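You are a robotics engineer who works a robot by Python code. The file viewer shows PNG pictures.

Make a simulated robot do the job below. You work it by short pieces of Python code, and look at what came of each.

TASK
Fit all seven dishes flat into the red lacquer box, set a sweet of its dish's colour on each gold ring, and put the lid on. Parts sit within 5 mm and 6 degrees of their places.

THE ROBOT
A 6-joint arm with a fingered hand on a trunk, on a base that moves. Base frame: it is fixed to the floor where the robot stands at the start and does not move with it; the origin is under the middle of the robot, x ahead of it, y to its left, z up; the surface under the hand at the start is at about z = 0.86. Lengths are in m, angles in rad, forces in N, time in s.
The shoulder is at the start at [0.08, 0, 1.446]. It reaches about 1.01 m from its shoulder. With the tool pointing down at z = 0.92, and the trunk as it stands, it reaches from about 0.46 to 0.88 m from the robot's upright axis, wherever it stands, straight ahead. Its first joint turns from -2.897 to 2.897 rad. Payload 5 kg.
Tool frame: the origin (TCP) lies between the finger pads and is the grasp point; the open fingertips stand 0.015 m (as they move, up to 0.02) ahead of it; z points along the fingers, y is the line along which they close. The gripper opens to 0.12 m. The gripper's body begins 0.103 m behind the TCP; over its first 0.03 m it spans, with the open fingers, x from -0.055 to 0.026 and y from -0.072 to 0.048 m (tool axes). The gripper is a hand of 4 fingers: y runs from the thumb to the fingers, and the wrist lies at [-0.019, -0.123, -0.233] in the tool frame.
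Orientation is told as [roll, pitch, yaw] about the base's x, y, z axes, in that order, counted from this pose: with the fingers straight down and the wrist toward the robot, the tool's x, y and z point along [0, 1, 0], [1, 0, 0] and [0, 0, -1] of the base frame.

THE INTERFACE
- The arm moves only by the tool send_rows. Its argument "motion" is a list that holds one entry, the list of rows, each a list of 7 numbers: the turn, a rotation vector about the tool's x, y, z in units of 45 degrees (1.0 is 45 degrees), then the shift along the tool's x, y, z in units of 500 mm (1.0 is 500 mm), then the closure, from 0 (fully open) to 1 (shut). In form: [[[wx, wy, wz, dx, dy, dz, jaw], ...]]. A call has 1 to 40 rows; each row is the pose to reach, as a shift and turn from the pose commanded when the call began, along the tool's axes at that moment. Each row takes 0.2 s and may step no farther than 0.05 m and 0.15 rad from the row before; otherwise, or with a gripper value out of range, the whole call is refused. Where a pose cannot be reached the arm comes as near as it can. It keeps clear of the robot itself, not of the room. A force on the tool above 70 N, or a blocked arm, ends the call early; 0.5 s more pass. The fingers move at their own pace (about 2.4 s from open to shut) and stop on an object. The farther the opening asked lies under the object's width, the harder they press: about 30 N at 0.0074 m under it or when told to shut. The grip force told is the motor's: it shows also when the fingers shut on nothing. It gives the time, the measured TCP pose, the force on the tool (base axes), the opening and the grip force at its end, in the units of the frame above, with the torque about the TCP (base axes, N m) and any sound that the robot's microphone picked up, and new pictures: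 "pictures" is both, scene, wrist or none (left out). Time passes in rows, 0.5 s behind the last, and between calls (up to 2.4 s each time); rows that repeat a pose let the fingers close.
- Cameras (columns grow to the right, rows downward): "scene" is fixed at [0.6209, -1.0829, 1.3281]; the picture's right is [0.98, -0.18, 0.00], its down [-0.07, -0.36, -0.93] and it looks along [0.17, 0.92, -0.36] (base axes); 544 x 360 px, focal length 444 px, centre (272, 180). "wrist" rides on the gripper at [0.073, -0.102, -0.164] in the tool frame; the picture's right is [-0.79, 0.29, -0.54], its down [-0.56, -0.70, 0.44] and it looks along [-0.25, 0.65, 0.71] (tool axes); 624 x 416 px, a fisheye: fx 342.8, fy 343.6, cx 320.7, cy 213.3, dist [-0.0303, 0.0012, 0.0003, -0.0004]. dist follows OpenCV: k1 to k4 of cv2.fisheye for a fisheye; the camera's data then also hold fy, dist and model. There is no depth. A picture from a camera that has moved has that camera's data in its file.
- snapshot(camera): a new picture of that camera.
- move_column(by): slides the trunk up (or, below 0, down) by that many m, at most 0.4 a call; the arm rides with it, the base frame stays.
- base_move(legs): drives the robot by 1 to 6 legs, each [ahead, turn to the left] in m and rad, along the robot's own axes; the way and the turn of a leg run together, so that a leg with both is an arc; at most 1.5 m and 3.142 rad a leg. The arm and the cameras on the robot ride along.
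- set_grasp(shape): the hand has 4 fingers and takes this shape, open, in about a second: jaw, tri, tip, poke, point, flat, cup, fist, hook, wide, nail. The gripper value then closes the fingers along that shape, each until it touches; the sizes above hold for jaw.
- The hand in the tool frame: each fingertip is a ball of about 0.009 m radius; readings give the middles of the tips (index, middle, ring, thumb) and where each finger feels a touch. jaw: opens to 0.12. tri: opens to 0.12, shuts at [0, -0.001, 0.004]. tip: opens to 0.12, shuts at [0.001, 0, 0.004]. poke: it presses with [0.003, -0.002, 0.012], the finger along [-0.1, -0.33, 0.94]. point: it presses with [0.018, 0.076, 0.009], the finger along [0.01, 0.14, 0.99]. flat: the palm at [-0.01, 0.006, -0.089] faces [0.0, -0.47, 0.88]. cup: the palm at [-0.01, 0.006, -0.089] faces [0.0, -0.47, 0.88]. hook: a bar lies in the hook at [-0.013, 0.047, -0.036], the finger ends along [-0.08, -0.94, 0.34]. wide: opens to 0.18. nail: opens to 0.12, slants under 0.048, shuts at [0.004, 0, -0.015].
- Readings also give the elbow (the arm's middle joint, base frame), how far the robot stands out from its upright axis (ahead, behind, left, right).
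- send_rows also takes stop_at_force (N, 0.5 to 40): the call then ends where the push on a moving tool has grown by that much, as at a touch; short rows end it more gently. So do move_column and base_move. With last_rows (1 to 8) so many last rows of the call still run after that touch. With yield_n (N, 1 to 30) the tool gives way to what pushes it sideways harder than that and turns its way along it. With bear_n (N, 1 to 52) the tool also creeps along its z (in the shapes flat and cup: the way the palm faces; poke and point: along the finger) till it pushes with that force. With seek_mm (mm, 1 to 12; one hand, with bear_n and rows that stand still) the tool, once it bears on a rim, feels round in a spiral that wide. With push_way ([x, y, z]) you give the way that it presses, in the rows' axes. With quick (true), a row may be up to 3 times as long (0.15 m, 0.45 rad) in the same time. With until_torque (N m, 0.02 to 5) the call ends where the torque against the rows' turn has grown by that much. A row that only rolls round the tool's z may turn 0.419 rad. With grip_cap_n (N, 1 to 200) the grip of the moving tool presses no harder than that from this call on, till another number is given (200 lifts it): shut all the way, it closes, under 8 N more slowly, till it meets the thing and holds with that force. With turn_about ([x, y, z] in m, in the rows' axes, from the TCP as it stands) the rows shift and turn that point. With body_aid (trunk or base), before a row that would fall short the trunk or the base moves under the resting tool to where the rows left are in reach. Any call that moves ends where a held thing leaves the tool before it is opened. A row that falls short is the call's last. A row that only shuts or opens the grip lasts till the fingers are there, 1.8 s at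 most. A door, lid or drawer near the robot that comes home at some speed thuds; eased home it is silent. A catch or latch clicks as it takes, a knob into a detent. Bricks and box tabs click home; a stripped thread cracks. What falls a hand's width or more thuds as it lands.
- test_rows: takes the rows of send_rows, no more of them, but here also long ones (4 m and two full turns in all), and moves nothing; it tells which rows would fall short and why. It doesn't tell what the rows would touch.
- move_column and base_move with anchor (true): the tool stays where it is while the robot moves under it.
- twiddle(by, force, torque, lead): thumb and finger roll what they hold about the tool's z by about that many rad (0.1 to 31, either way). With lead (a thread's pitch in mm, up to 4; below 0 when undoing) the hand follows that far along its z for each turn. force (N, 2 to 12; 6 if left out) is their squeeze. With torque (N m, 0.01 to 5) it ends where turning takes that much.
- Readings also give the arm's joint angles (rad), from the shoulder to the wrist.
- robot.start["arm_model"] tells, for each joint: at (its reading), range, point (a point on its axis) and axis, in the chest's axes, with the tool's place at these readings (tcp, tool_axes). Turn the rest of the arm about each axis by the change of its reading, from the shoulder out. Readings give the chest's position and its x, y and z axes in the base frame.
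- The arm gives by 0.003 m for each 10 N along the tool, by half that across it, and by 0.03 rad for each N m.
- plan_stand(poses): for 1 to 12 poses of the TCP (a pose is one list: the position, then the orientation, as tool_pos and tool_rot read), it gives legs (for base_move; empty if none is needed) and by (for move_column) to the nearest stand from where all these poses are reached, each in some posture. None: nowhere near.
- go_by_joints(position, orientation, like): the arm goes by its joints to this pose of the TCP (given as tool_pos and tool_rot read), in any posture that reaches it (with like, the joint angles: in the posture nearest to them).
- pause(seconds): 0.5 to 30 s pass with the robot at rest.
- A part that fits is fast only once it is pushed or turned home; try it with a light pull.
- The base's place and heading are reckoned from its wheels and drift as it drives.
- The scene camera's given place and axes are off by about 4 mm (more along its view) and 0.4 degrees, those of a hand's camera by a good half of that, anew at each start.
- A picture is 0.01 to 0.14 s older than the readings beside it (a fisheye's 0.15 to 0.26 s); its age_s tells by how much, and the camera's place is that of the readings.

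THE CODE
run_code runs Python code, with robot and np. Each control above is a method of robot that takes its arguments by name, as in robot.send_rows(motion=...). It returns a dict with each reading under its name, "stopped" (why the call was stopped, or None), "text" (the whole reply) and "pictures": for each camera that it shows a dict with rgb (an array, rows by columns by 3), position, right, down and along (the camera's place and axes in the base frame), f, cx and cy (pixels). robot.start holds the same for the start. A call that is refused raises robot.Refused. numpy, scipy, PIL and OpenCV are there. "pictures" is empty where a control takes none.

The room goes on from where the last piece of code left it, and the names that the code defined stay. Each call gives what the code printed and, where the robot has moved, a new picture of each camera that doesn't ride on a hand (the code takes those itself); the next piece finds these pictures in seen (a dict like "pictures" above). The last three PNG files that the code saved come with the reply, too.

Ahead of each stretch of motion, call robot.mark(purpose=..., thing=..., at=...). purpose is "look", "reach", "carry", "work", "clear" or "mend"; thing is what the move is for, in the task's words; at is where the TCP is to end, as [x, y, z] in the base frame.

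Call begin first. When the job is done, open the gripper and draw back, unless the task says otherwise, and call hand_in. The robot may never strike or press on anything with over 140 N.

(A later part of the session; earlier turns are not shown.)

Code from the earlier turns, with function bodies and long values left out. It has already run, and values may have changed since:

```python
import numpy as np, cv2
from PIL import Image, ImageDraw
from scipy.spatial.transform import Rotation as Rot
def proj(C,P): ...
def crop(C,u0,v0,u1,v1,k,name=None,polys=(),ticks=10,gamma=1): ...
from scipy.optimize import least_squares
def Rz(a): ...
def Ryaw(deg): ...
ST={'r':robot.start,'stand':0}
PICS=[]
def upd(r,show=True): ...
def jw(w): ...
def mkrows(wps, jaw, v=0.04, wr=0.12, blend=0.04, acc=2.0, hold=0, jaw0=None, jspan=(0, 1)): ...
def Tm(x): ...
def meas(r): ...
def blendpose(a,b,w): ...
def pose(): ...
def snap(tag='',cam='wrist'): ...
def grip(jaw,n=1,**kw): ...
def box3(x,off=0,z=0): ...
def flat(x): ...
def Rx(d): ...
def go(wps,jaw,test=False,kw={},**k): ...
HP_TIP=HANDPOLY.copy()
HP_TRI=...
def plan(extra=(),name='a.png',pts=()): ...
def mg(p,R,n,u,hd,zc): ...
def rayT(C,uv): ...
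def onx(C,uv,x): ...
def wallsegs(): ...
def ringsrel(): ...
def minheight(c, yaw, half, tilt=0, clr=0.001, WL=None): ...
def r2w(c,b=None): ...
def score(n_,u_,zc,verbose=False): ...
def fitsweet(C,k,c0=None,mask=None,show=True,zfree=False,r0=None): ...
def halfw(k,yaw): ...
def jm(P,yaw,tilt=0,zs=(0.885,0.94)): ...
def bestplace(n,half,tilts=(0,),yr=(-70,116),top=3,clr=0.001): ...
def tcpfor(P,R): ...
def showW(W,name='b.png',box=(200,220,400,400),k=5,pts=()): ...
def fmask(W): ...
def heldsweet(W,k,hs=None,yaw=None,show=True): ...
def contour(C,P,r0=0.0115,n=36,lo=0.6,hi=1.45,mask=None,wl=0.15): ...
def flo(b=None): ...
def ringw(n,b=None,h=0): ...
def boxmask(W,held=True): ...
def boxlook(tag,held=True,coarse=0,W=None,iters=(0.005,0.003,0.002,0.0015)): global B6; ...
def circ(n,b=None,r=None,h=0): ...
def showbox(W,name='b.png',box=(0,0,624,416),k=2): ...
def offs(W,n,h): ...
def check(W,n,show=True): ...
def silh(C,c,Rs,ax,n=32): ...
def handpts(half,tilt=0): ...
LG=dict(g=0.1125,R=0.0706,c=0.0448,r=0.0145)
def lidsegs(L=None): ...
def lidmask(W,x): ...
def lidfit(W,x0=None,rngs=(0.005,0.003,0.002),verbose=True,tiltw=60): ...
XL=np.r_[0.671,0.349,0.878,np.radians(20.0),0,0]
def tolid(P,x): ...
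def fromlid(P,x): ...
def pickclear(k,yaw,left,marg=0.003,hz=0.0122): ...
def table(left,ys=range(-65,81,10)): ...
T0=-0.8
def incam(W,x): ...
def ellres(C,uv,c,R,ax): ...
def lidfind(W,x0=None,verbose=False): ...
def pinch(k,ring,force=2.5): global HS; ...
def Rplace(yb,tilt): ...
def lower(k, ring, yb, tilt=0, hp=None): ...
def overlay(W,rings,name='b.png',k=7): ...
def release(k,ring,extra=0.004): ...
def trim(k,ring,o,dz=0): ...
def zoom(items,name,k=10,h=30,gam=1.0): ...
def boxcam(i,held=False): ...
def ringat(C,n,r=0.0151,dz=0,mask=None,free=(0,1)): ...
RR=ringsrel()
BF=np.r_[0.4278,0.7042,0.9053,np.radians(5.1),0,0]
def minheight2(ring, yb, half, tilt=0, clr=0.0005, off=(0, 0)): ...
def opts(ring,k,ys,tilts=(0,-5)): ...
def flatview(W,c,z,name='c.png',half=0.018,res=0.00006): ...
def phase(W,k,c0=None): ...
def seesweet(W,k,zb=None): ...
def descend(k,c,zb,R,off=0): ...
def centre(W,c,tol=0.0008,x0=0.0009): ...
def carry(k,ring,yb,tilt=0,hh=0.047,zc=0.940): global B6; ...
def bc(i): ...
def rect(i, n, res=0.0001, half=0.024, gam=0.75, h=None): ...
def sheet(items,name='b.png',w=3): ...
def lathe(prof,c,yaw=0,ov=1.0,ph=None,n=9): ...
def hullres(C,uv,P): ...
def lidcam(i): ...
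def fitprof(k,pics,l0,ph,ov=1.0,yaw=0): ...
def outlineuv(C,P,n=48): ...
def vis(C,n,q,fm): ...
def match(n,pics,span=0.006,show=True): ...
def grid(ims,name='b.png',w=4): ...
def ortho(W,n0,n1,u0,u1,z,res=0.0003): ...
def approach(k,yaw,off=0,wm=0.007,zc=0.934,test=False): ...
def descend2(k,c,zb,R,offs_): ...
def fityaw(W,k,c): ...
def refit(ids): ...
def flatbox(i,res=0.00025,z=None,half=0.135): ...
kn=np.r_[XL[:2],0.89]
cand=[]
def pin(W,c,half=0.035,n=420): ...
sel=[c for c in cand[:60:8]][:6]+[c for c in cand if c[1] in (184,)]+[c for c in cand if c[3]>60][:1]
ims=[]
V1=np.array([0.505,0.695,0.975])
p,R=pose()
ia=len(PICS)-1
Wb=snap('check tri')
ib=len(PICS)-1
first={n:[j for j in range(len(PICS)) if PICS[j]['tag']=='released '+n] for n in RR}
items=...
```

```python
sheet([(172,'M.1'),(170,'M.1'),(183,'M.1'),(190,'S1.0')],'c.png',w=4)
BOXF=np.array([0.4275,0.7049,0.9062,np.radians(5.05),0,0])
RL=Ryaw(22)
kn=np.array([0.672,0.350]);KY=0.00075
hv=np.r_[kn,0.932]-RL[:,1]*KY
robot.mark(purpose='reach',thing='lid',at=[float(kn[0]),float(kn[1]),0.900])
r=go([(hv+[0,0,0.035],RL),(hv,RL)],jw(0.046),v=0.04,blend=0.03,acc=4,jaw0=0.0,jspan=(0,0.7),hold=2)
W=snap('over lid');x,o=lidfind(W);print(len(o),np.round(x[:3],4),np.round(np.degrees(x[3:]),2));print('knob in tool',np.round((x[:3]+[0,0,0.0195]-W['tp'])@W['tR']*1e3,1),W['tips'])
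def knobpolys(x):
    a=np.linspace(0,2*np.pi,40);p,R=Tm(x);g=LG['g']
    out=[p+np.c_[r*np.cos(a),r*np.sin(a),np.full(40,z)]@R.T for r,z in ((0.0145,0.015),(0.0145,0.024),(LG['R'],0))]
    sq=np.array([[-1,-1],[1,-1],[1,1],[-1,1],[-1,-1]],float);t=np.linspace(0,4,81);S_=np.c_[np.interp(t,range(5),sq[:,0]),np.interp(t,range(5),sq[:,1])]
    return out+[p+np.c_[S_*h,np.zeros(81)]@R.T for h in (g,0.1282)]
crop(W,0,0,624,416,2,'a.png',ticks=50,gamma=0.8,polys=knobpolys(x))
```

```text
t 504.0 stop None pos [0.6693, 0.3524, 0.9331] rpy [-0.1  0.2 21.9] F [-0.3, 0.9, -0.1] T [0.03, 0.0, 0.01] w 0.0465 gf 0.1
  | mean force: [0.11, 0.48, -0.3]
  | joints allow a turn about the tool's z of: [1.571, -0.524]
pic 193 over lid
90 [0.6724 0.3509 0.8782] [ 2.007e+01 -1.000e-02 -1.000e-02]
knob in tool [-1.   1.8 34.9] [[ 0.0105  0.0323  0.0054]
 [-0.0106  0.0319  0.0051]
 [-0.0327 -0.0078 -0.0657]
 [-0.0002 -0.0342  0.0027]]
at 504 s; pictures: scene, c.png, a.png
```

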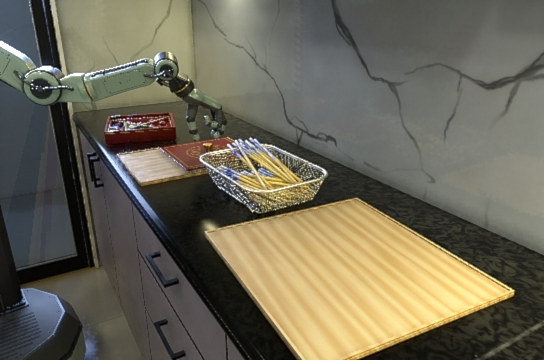

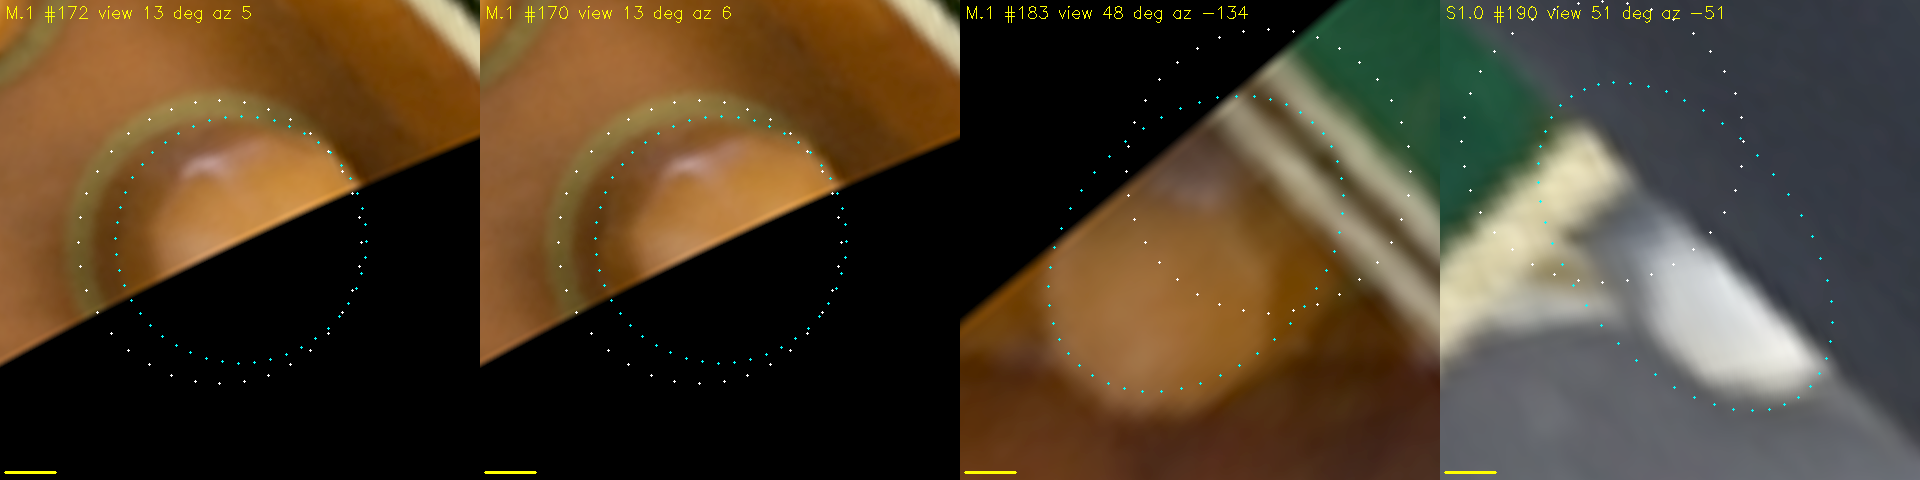

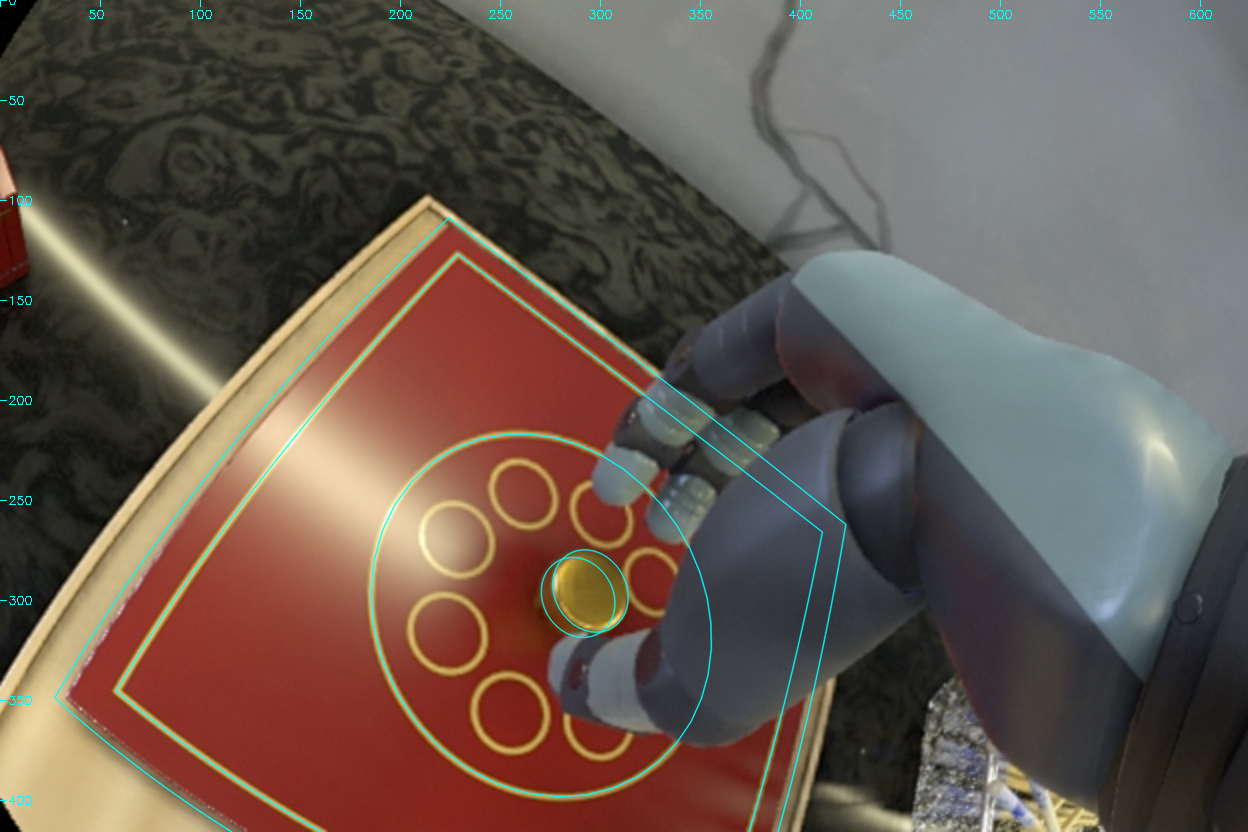

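```python
XL2=x.copy();RL=Ryaw(22)@Rx(-0.8)
t=np.r_[x[:2],x[2]+0.018]-RL@np.array([0,KY,0.0043])
r=go([(t+[0,0,0.016],RL),(t,RL)],jw(0.038),v=0.01,blend=0.006,acc=1.5,jaw0=ST['jaw'],jspan=(0,1),hold=1,kw=dict(stop_at_force=4))
W=snap('round knob');x,o=lidfind(W,XL2);print(len(o),np.round(x[:3],4),np.round(np.degrees(x[3:]),2));print('knob in tool',np.round((x[:3]+[0,0,0.0195]-W['tp'])@W['tR']*1e3,1),W['tips'])
crop(W,200,200,400,380,5,'a.png',ticks=50,gamma=0.8,polys=knobpolys(x))
```

```text
t 506.1 stop None pos [0.6726, 0.3503, 0.9011] rpy [-0.1 -0.9 21.9] F [-0.4, -0.4, 0.2] T [0.01, 0.0, 0.02] w 0.0383 gf 0.0
  | joints allow a turn about the tool's z of: [1.396, -0.524]
pic 194 round knob
84 [0.6724 0.3501 0.8798] [ 2.011e+01 -2.000e-02  8.000e-02]
knob in tool [-0.8  0.2  1.2] [[ 0.0116  0.028   0.005 ]
 [-0.0113  0.0278  0.0041]
 [-0.0327 -0.0078 -0.0657]
 [ 0.0001 -0.0293  0.0035]]
at 506 s; pictures: scene, a.png
```

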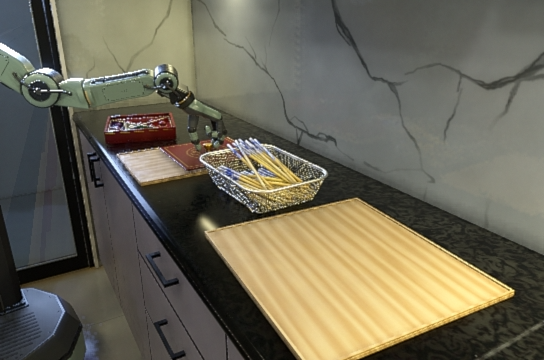

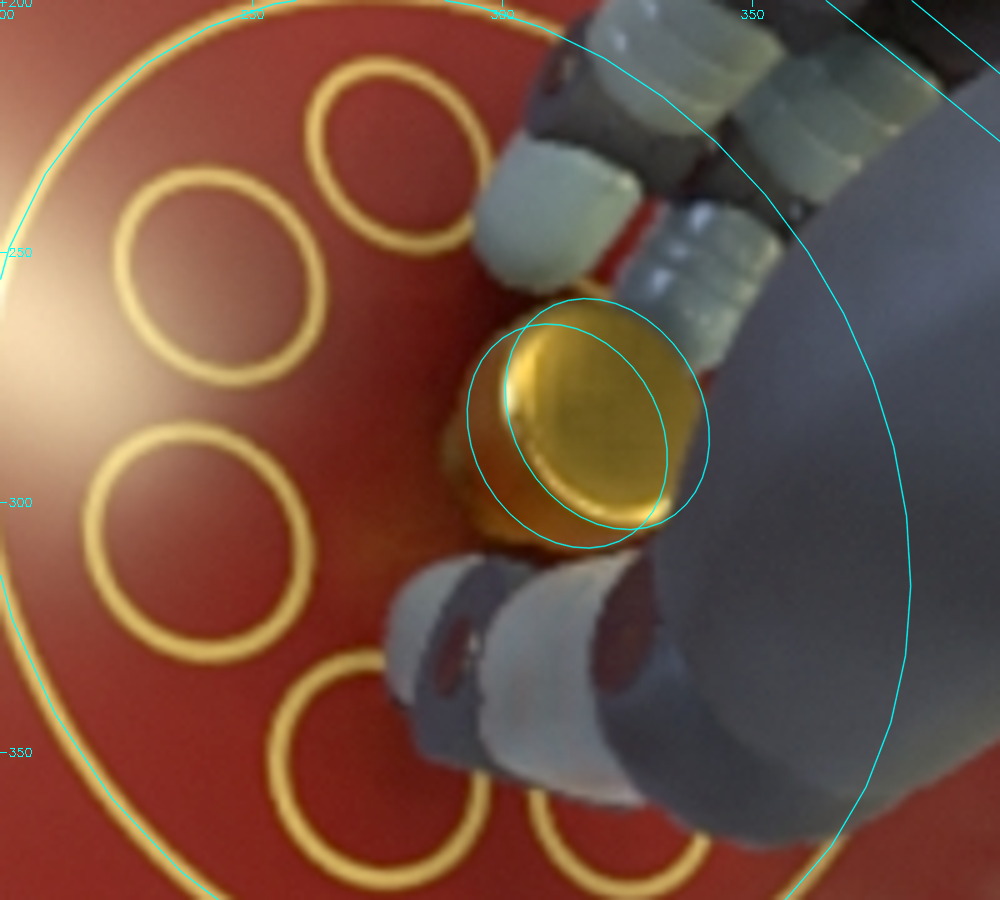

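```python
robot.mark(purpose='carry',thing='lid',at=[0.4275,0.705,0.932])
grip(1.0,1,grip_cap_n=12)
p,R=pose()
r=go([(p+[0,0,0.022],R)],1.0,v=0.008,acc=1.5,hold=2)
def lidheld(tag,LH0):
    W=snap(tag);p0=W['tp']+W['tR']@LH0[0];R0_=W['tR']@LH0[1]
    x0=toX(p0,R0_);xa,o=lidfind(W,x0)
    x,o=lidfit(W,xa,rngs=(0.004,0.003,0.002,0.002),verbose=False,tiltw=4);pl_,Rl=Tm(x)
    LH=((pl_-W['tp'])@W['tR'],W['tR'].T@Rl)
    print('lid n',len(o),np.round(x[:3],4),np.round(np.degrees(x[3:]),2),'in tool',np.round(LH[0]*1e3,1),'turned in hand',np.round(np.degrees(Rot.from_matrix(LH[1]@LH0[1].T).as_rotvec()),2));return W,x,LH
def toX(p0,R0_):
    rr=least_squares(lambda a:Rot.from_matrix(Tm(np.r_[0,0,0,a])[1].T@R0_).as_rotvec(),[np.arctan2(R0_[1,0],R0_[0,0]),0,0]);return np.r_[p0,rr.x]
x,o=lidfit(W,x,rngs=(0.003,0.002,0.002),verbose=False,tiltw=4);print(np.round(x[:3],4),np.round(np.degrees(x[3:]),2))
pl_,Rl=Tm(x);LH0=((pl_-W['tp'])@W['tR'],W['tR'].T@Rl);print(np.round(LH0[0]*1e3,1))
W,x,LH=lidheld('lid lifted',LH0);print(r['fingertips'])
crop(W,0,0,624,416,2,'a.png',ticks=50,gamma=0.8,polys=knobpolys(x))
S_=robot.snapshot(camera='scene')['pictures']['scene'];Image.fromarray(cv2.resize(S_['rgb'][100:190,130:280],None,fx=8,fy=8,interpolation=cv2.INTER_CUBIC)).save('b.png')
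```

```text
t 507.8 stop None pos [0.6726, 0.3504, 0.9009] rpy [-0.1 -0.9 22. ] F [-0.4, 0.6, 1.0] T [0.04, 0.0, 0.04] w 0.0218 gf 8.8
  | mean force: [0.44, 0.61, 0.34]
  | touch: [[0.0066, 0.0127, 0.0062], [-0.0088, 0.017, 0.0044], -, [-0.0008, -0.0119, 0.0047]]
  | joints allow a turn about the tool's z of: [1.396, -0.524]
tips [[0.011, 0.0174, 0.0053], [-0.0109, 0.0235, 0.0032], [-0.0335, -0.0079, -0.0723], [-0.0003, -0.0194, 0.0032]]
t 509.4 stop stopped in row 6: the held thing left the tool; the commanded pose is now the measured one pos [0.6726, 0.3502, 0.9204] rpy [-0.1 -0.9 21.9] F [0.2, -1.3, 0.0] T [0.0, 0.0, 0.02] w 0.0127 gf 7.7
  | joints allow a turn about the tool's z of: [1.396, -0.524]
  | stopped in row 6: the held thing left the tool; the commanded pose is now the measured one
[0.6724 0.3501 0.8798] [ 2.011e+01 -1.000e-02  9.000e-02]
[-0.8 -0.1 20.7]
pic 195 lid lifted
lid n 28 [0.6815 0.3432 0.8952] [20.12  0.64  1.19] in tool [-9.8  5.  24.8] turned in hand [ 0.79  1.04 -0.03]
[[0.011, 0.0087, 0.0037], [-0.0109, 0.0163, 0.0031], [-0.0332, -0.0053, -0.0763], [0.0002, -0.0063, 0.0004]]
at 510 s; pictures: scene, a.png, b.png
```

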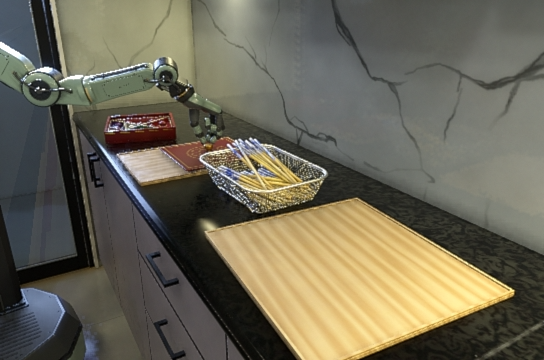

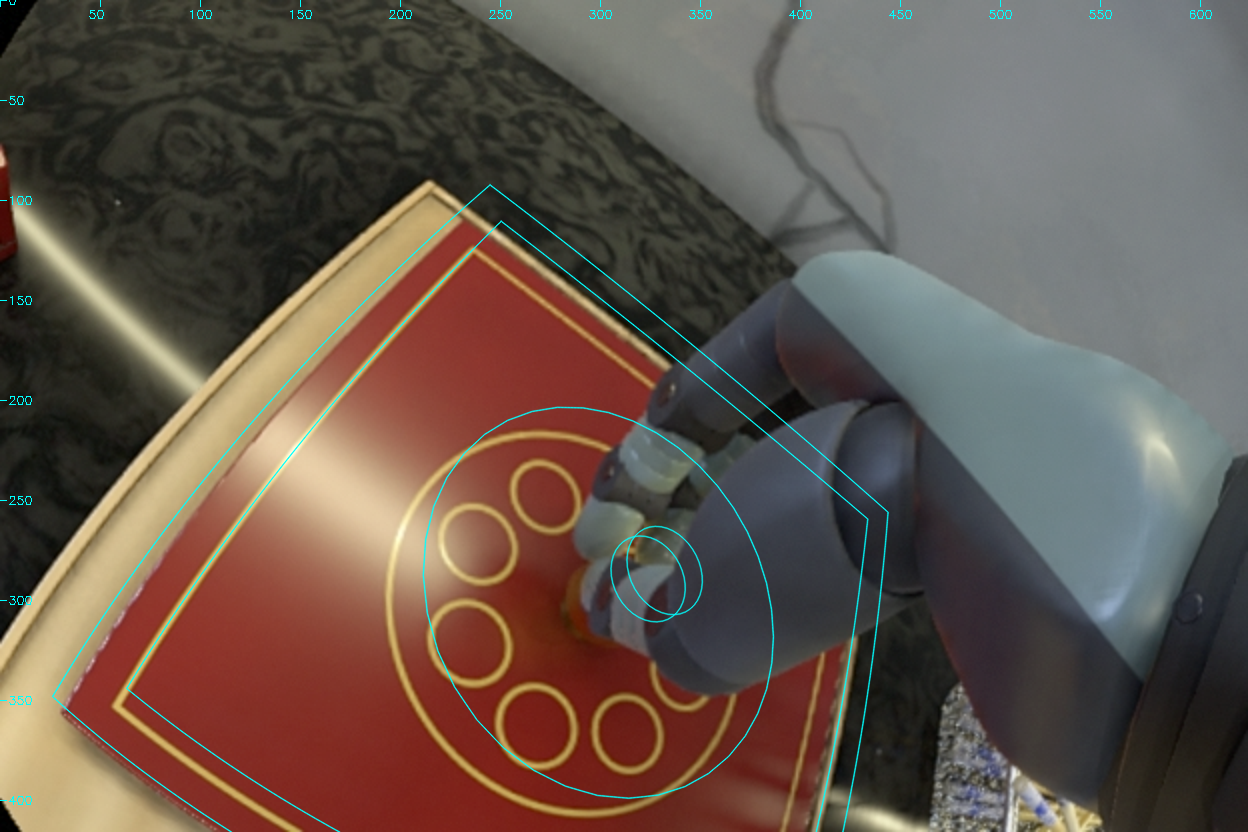

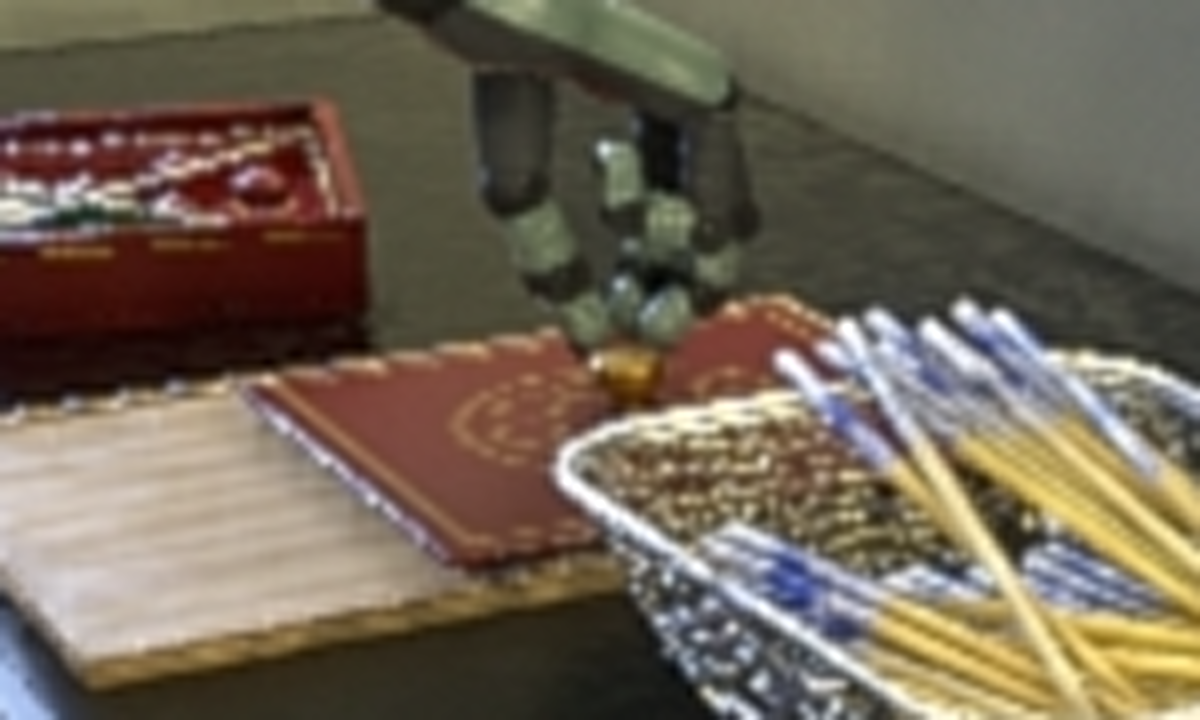

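```python
W=PICS[195];x,o=lidfind(W,XL2);x,o=lidfit(W,x,rngs=(0.004,0.003,0.002),verbose=False,tiltw=4)
print(len(o),np.round(x[:3],4),np.round(np.degrees(x[3:]),2),'knob in tool',np.round((x[:3]+[0,0,0.0195]-W['tp'])@W['tR']*1e3,1));XL3=x.copy()
crop(W,0,0,624,416,2,'a.png',ticks=50,gamma=0.8,polys=knobpolys(x))
ims=[]
for j in (128,129,127,181,146,105,153,184):
    Wj=PICS[j];xj,o=lidfind(Wj,XL);c=xj[:3]+[0,0,0.013];im=pin(Wj,c,half=0.024,n=480);im=(255*(im/255.)**0.7).astype(np.uint8)
    d=c-Wj['position'];D_=np.linalg.norm(d);d/=D_;r_=np.cross(d,[0,0,1]);r_/=np.linalg.norm(r_);u_=np.cross(r_,d);a=np.linspace(0,2*np.pi,40)
    for rad,z,col in ((0.0095,0,(0,255,0)),(0.0145,0.013,(0,255,255)),(0.0145,0.024,(255,255,255))):
        P=xj[:3]+np.c_[rad*np.cos(a),rad*np.sin(a),np.full(40,z)]-Wj['position'];P=P*(D_/(P@d))[:,None]
        for q in P: cv2.circle(im,(int(240+q@r_*1e4),int(240-q@u_*1e4)),1,col,-1)
    cv2.putText(im,'%d n%d z%.4f'%(j,len(o),xj[2]),(5,15),0,0.5,(0,255,255),1);ims.append(im)
Image.fromarray(np.vstack([np.hstack(ims[i:i+4]) for i in range(0,len(ims),4)])).save('b.png')
```

```text
93 [0.6739 0.3439 0.879 ] [1.995e+01 1.000e-02 1.000e-01] knob in tool [-6.3 -1.7 21.4]
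at 510 s; pictures: a.png, b.png
```

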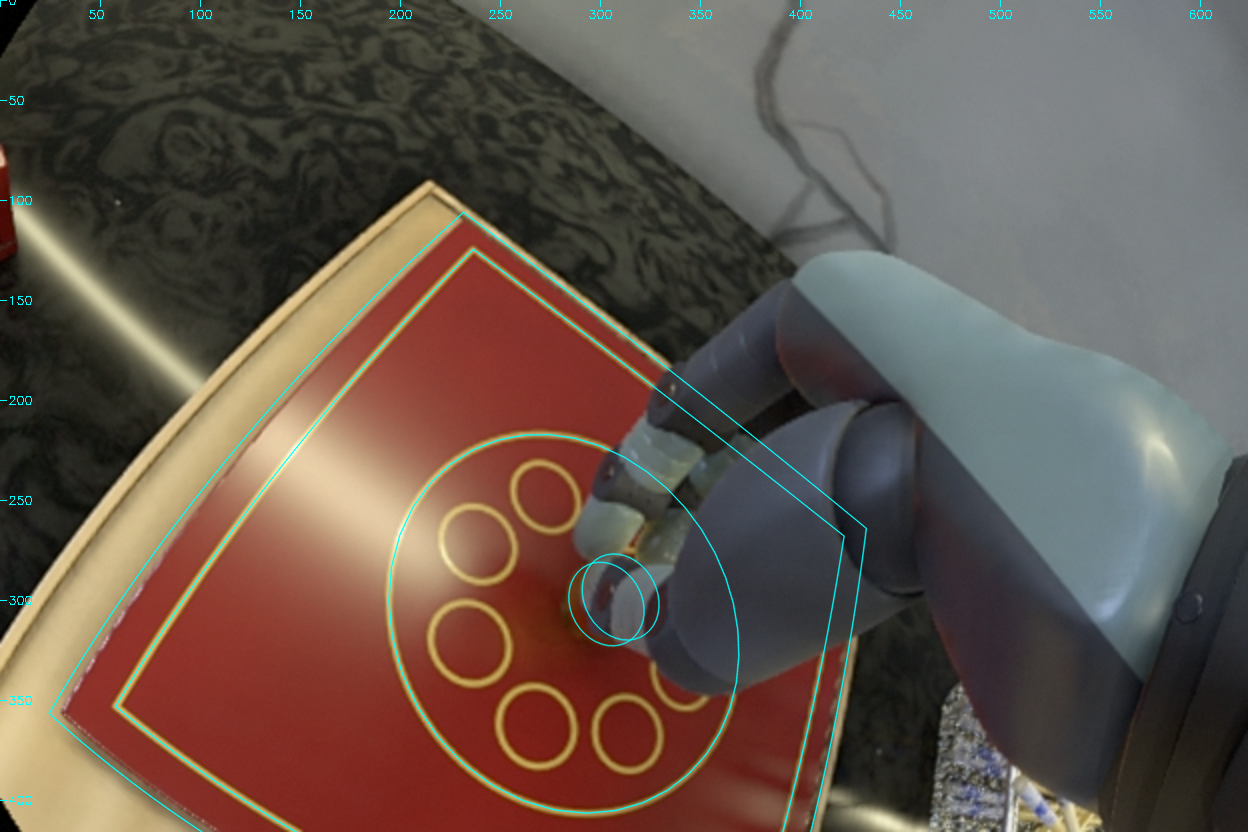

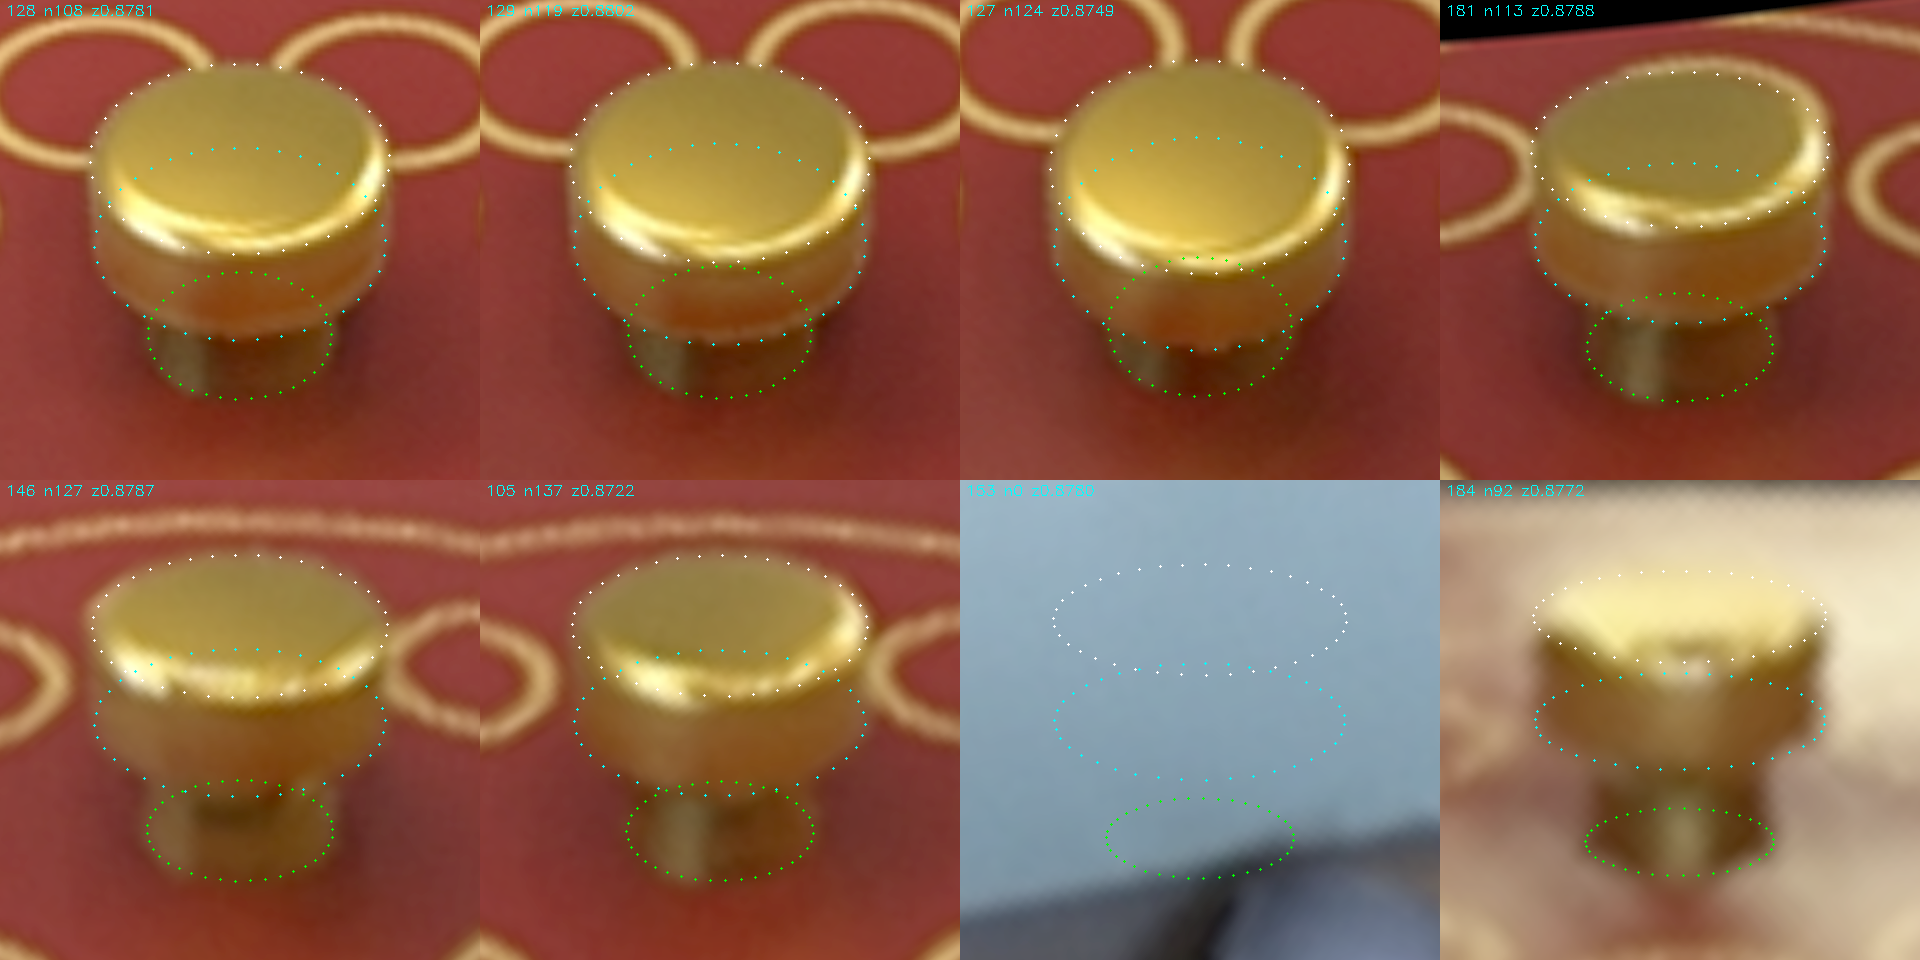

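```python
x=XL3;RL=Ryaw(22)@Rx(T0);KN=np.array([0.0009,-0.0016,0.0043])
robot.mark(purpose='mend',thing='lid',at=[float(x[0]),float(x[1]),0.8945])
t=np.r_[x[:2],0.924]-RL@KN
r=go([(t,RL)],jw(0.04),v=0.006,acc=1,jaw0=jw(0.012),jspan=(0.3,1))
upd(robot.set_grasp(shape='tip'));ST['jaw']=0.0;HANDPOLY=HP_TIP
W=snap('over lid 2');x,o=lidfind(W,XL3);print(len(o),np.round(x[:3],4),np.round(np.degrees(x[3:]),2));print('knob in tool',np.round((x[:3]+[0,0,0.0195]-W['tp'])@W['tR']*1e3,1),W['tips'])
crop(W,0,0,624,416,2,'a.png',ticks=50,gamma=0.8,polys=knobpolys(x))
```

```text
t 510.9 stop None pos [0.6766, 0.344, 0.9298] rpy [-0.1 -0.9 21.9] F [-0.6, 0.1, 1.0] T [0.01, 0.0, -0.01] w 0.0302 gf 0.1
  | joints allow a turn about the tool's z of: [1.396, -0.524]
t 511.9 stop None pos [0.6767, 0.3441, 0.9298] rpy [-0.1 -0.9 21.9] F [-0.7, -0.1, -0.1] T [0.02, -0.02, 0.01] w 0.1106 gf 0.1
pic 196 over lid 2
86 [0.6738 0.3431 0.8789] [20.    0.04  0.12]
knob in tool [ 0.1 -2.9 30.7] [[-0.0004  0.0645  0.0043]
 [-0.012  -0.0034 -0.0516]
 [-0.033  -0.0077 -0.0656]
 [-0.0011 -0.068   0.0036]]
at 513 s; pictures: scene, a.png
```

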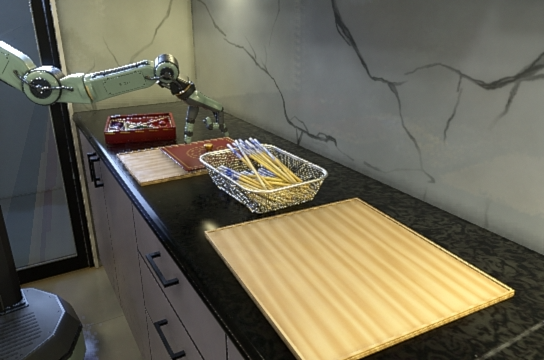

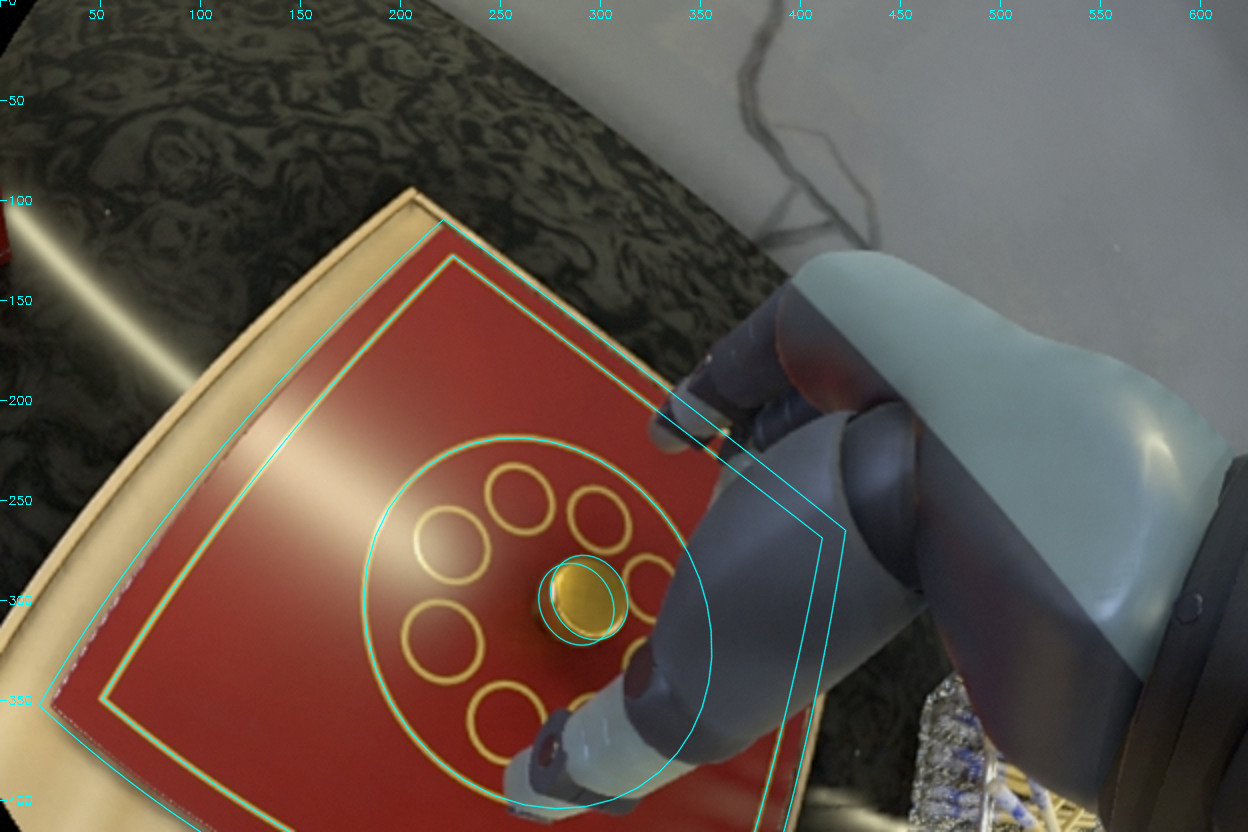

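```python
XL3=x.copy()
t=np.r_[x[:2],x[2]+0.0115]-RL@KN
r=go([(t+[0,0,0.014],RL),(t-[0,0,0.004],RL)],jw(0.034),v=0.004,blend=0.005,acc=1,jaw0=0.05,jspan=(-0.1,0.65),hold=1,kw=dict(stop_at_force=4))
W=snap('round knob 2');x,o=lidfind(W,XL3);x,o=lidfit(W,x,rngs=(0.003,0.002),verbose=False,tiltw=4);print(len(o),np.round(x[:3],4),np.round(np.degrees(x[3:]),2));print('lid centre in tool',np.round((x[:3]-W['tp'])@W['tR']*1e3,1),W['tips'][[0,3]])
crop(W,200,200,400,380,5,'a.png',ticks=50,gamma=0.8,polys=knobpolys(x))
```

```text
t 518.5 stop stopped in row 12: the force on the tool changed by as much as was asked; the commanded pose now lies on the row's line, as far along as the tool got pos [0.6744, 0.3416, 0.8947] rpy [-0.1 -0.7 21.9] F [-0.4, -0.1, -1.3] T [-0.04, 0.12, -0.08] w 0.0315 gf 12.1
  | touch: [[0.0007, 0.0164, -0.0001], -, -, [0.0018, -0.016, 0.0033]]
  | joints allow a turn about the tool's z of: [1.396, -0.349]
  | stopped in row 12: the force on the tool changed by as much as was asked; the commanded pose now lies on the row's line, as far along as the tool got
pic 197 round knob 2
95 [0.6716 0.3432 0.8796] [1.995e+01 1.000e-02 6.000e-02]
lid centre in tool [ 2.5 -2.4 14.6] [[ 0.0019  0.0213  0.0036]
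 [ 0.0008 -0.0207  0.0025]]
at 518 s; pictures: scene, a.png
```

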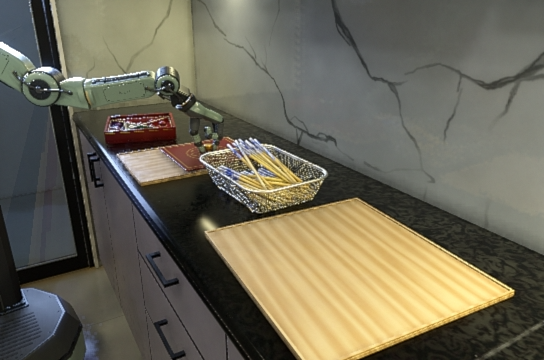

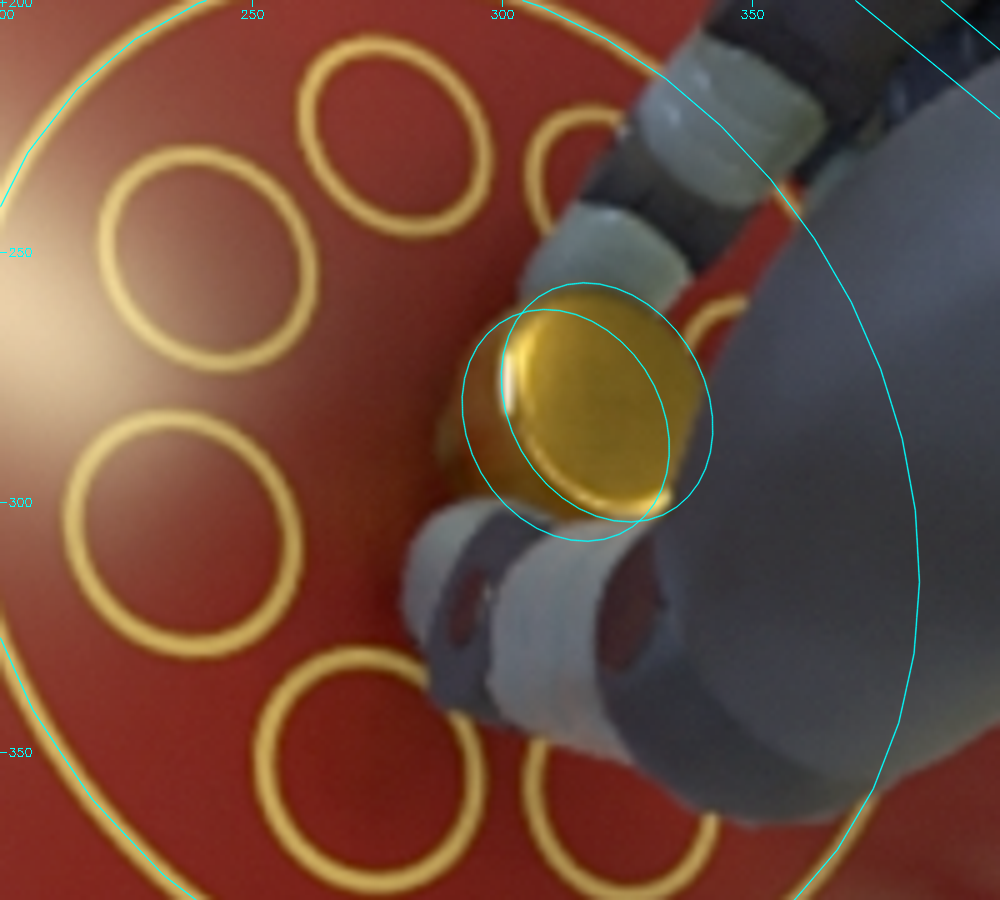

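```python
pl_,Rl=Tm(x);LH0=((pl_-W['tp'])@W['tR'],W['tR'].T@Rl)
robot.mark(purpose='carry',thing='lid',at=[0.4275,0.705,0.925])
p,R=pose()
rows=mkrows([(p+[0,0,0.012],R)],1.0,v=0.005,acc=1,hold=3)
rows=[[0,0,0,0,0,0,1.0]]+rows
ST['jaw']=1.0
r=upd(robot.send_rows(motion=[rows],grip_cap_n=16));ST['cmd']=meas(r);ST['gain']=0.6;print(r['fingertips'])
W,x,LH=lidheld('lid lifted 2',LH0)
crop(W,0,0,624,416,2,'a.png',ticks=50,gamma=0.8,polys=knobpolys(x))
S_=robot.snapshot(camera='scene')['pictures']['scene'];Image.fromarray(cv2.resize(S_['rgb'][100:190,130:280],None,fx=8,fy=8,interpolation=cv2.INTER_CUBIC)).save('b.png')
```

```text
t 520.5 stop None pos [0.6746, 0.3426, 0.9051] rpy [-0.1 -0.9 21.9] F [-0.6, -0.2, -3.3] T [-0.03, -0.02, 0.0] w 0.0254 gf 15.8
  | mean force: [0.15, -0.16, -3.53]
  | touch: [[0.0009, 0.0169, 0.0037], -, -, [-0.0001, -0.0123, 0.0011]]
  | joints allow a turn about the tool's z of: [1.396, -0.524]
[[0.0022, 0.0214, 0.0048], [-0.0108, -0.0034, -0.0693], [-0.0328, -0.0065, -0.0775], [0.0005, -0.02, 0.0023]]
pic 198 lid lifted 2
lid n 95 [0.6732 0.3436 0.8906] [21.51 -0.43 -0.71] in tool [ 1.8 -1.3 15.1] turned in hand [-0.41 -0.62 -1.56]
at 520 s; pictures: scene, a.png, b.png
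```

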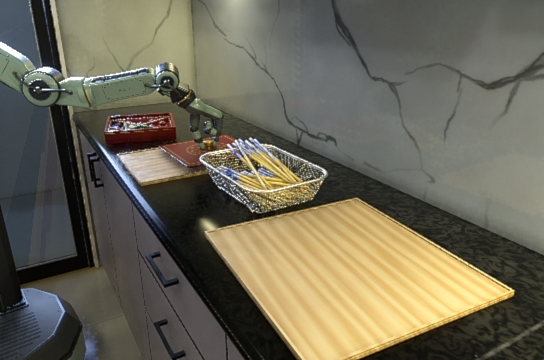

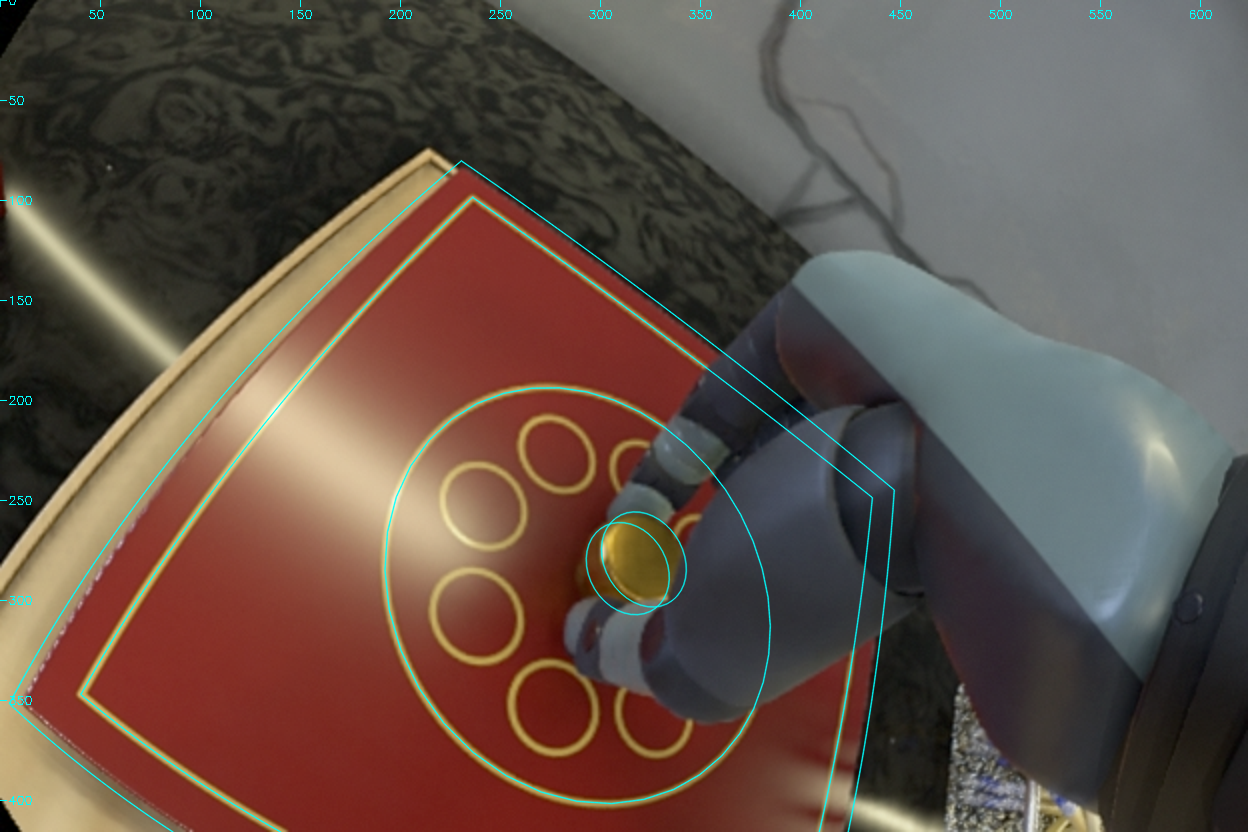

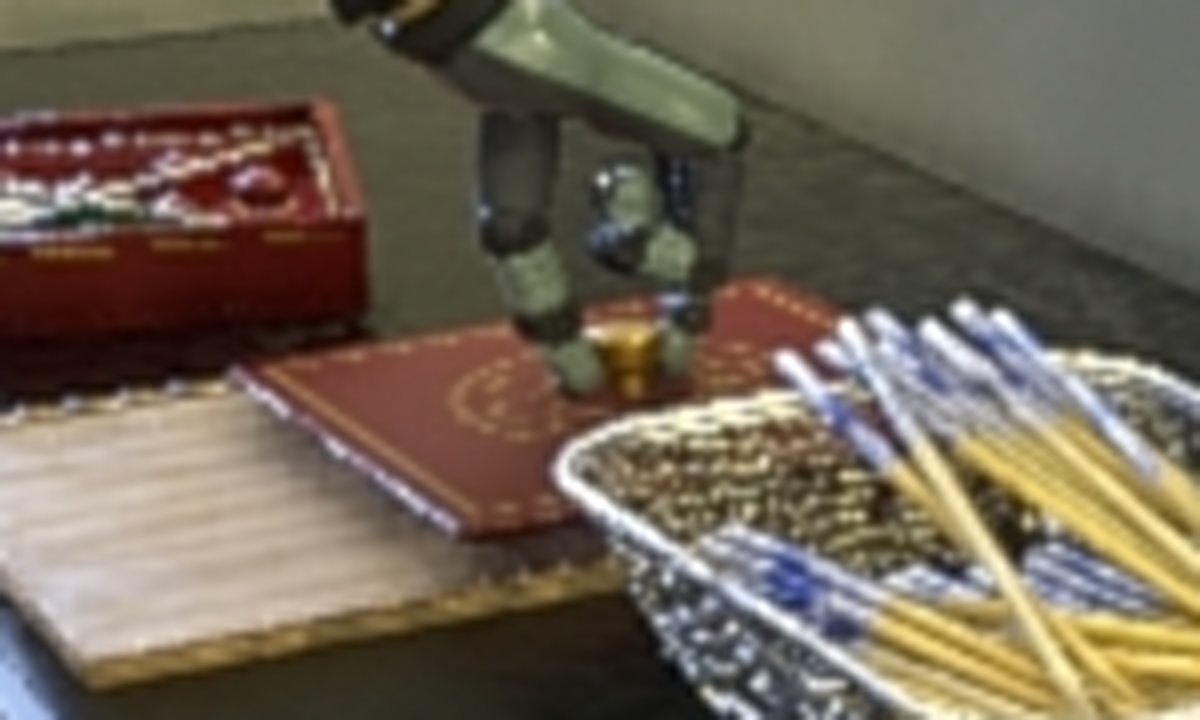

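```python
def toolforlid(pl_,yaw,LH):
    Rt=Rz(yaw)@LH[1].T;return np.array(pl_)-Rt@LH[0],Rt
Rb=Rz(BOXF[3]);p,R=pose()
pre=np.r_[BOXF[:2],0.940]+Rb@[0.012,-0.07,0]
t1,Rt=toolforlid(pre,BOXF[3],LH)
mid=p+(t1-p)*0.22;mid[2]=t1[2]+0.004
w=[(np.r_[p[:2]+(t1-p)[:2]*0.02,0.935],R),(mid,blendpose((p,R),(t1,Rt),0.2)[1]),(t1,Rt)]
r=go(w,1.0,v=0.03,wr=0.06,blend=0.03,acc=5,hold=2)
print(r['fingertips'])
W,x,LH2=lidheld('lid near box',LH)
crop(W,0,0,624,416,2,'a.png',ticks=50,gamma=0.8,polys=knobpolys(x)[2:]+[box3(BOXF)])
```

```text
t 524.7 stop None pos [0.4494, 0.6343, 0.9555] rpy [ 0.5 -0.3  5.7] F [0.8, -0.9, -2.6] T [0.02, 0.01, -0.02] w 0.0263 gf 16.5
  | mean force: [0.41, 0.05, -3.77]
  | touch: [[0.0021, 0.0175, 0.0036], -, -, [0.0001, -0.0137, 0.002]]
  | joints allow a turn about the tool's z of: [1.047, -2.618]
[[0.0022, 0.0214, 0.0048], [-0.0112, -0.0028, -0.0697], [-0.0334, -0.0042, -0.0782], [0.0013, -0.0199, 0.0025]]
pic 199 lid near box
lid n 95 [0.4472 0.6363 0.9398] [ 4.42 -0.42  0.46] in tool [ 2.1 -1.2 14.9] turned in hand [ 0.47 -0.29  0.83]
at 525 s; pictures: scene, a.png
```

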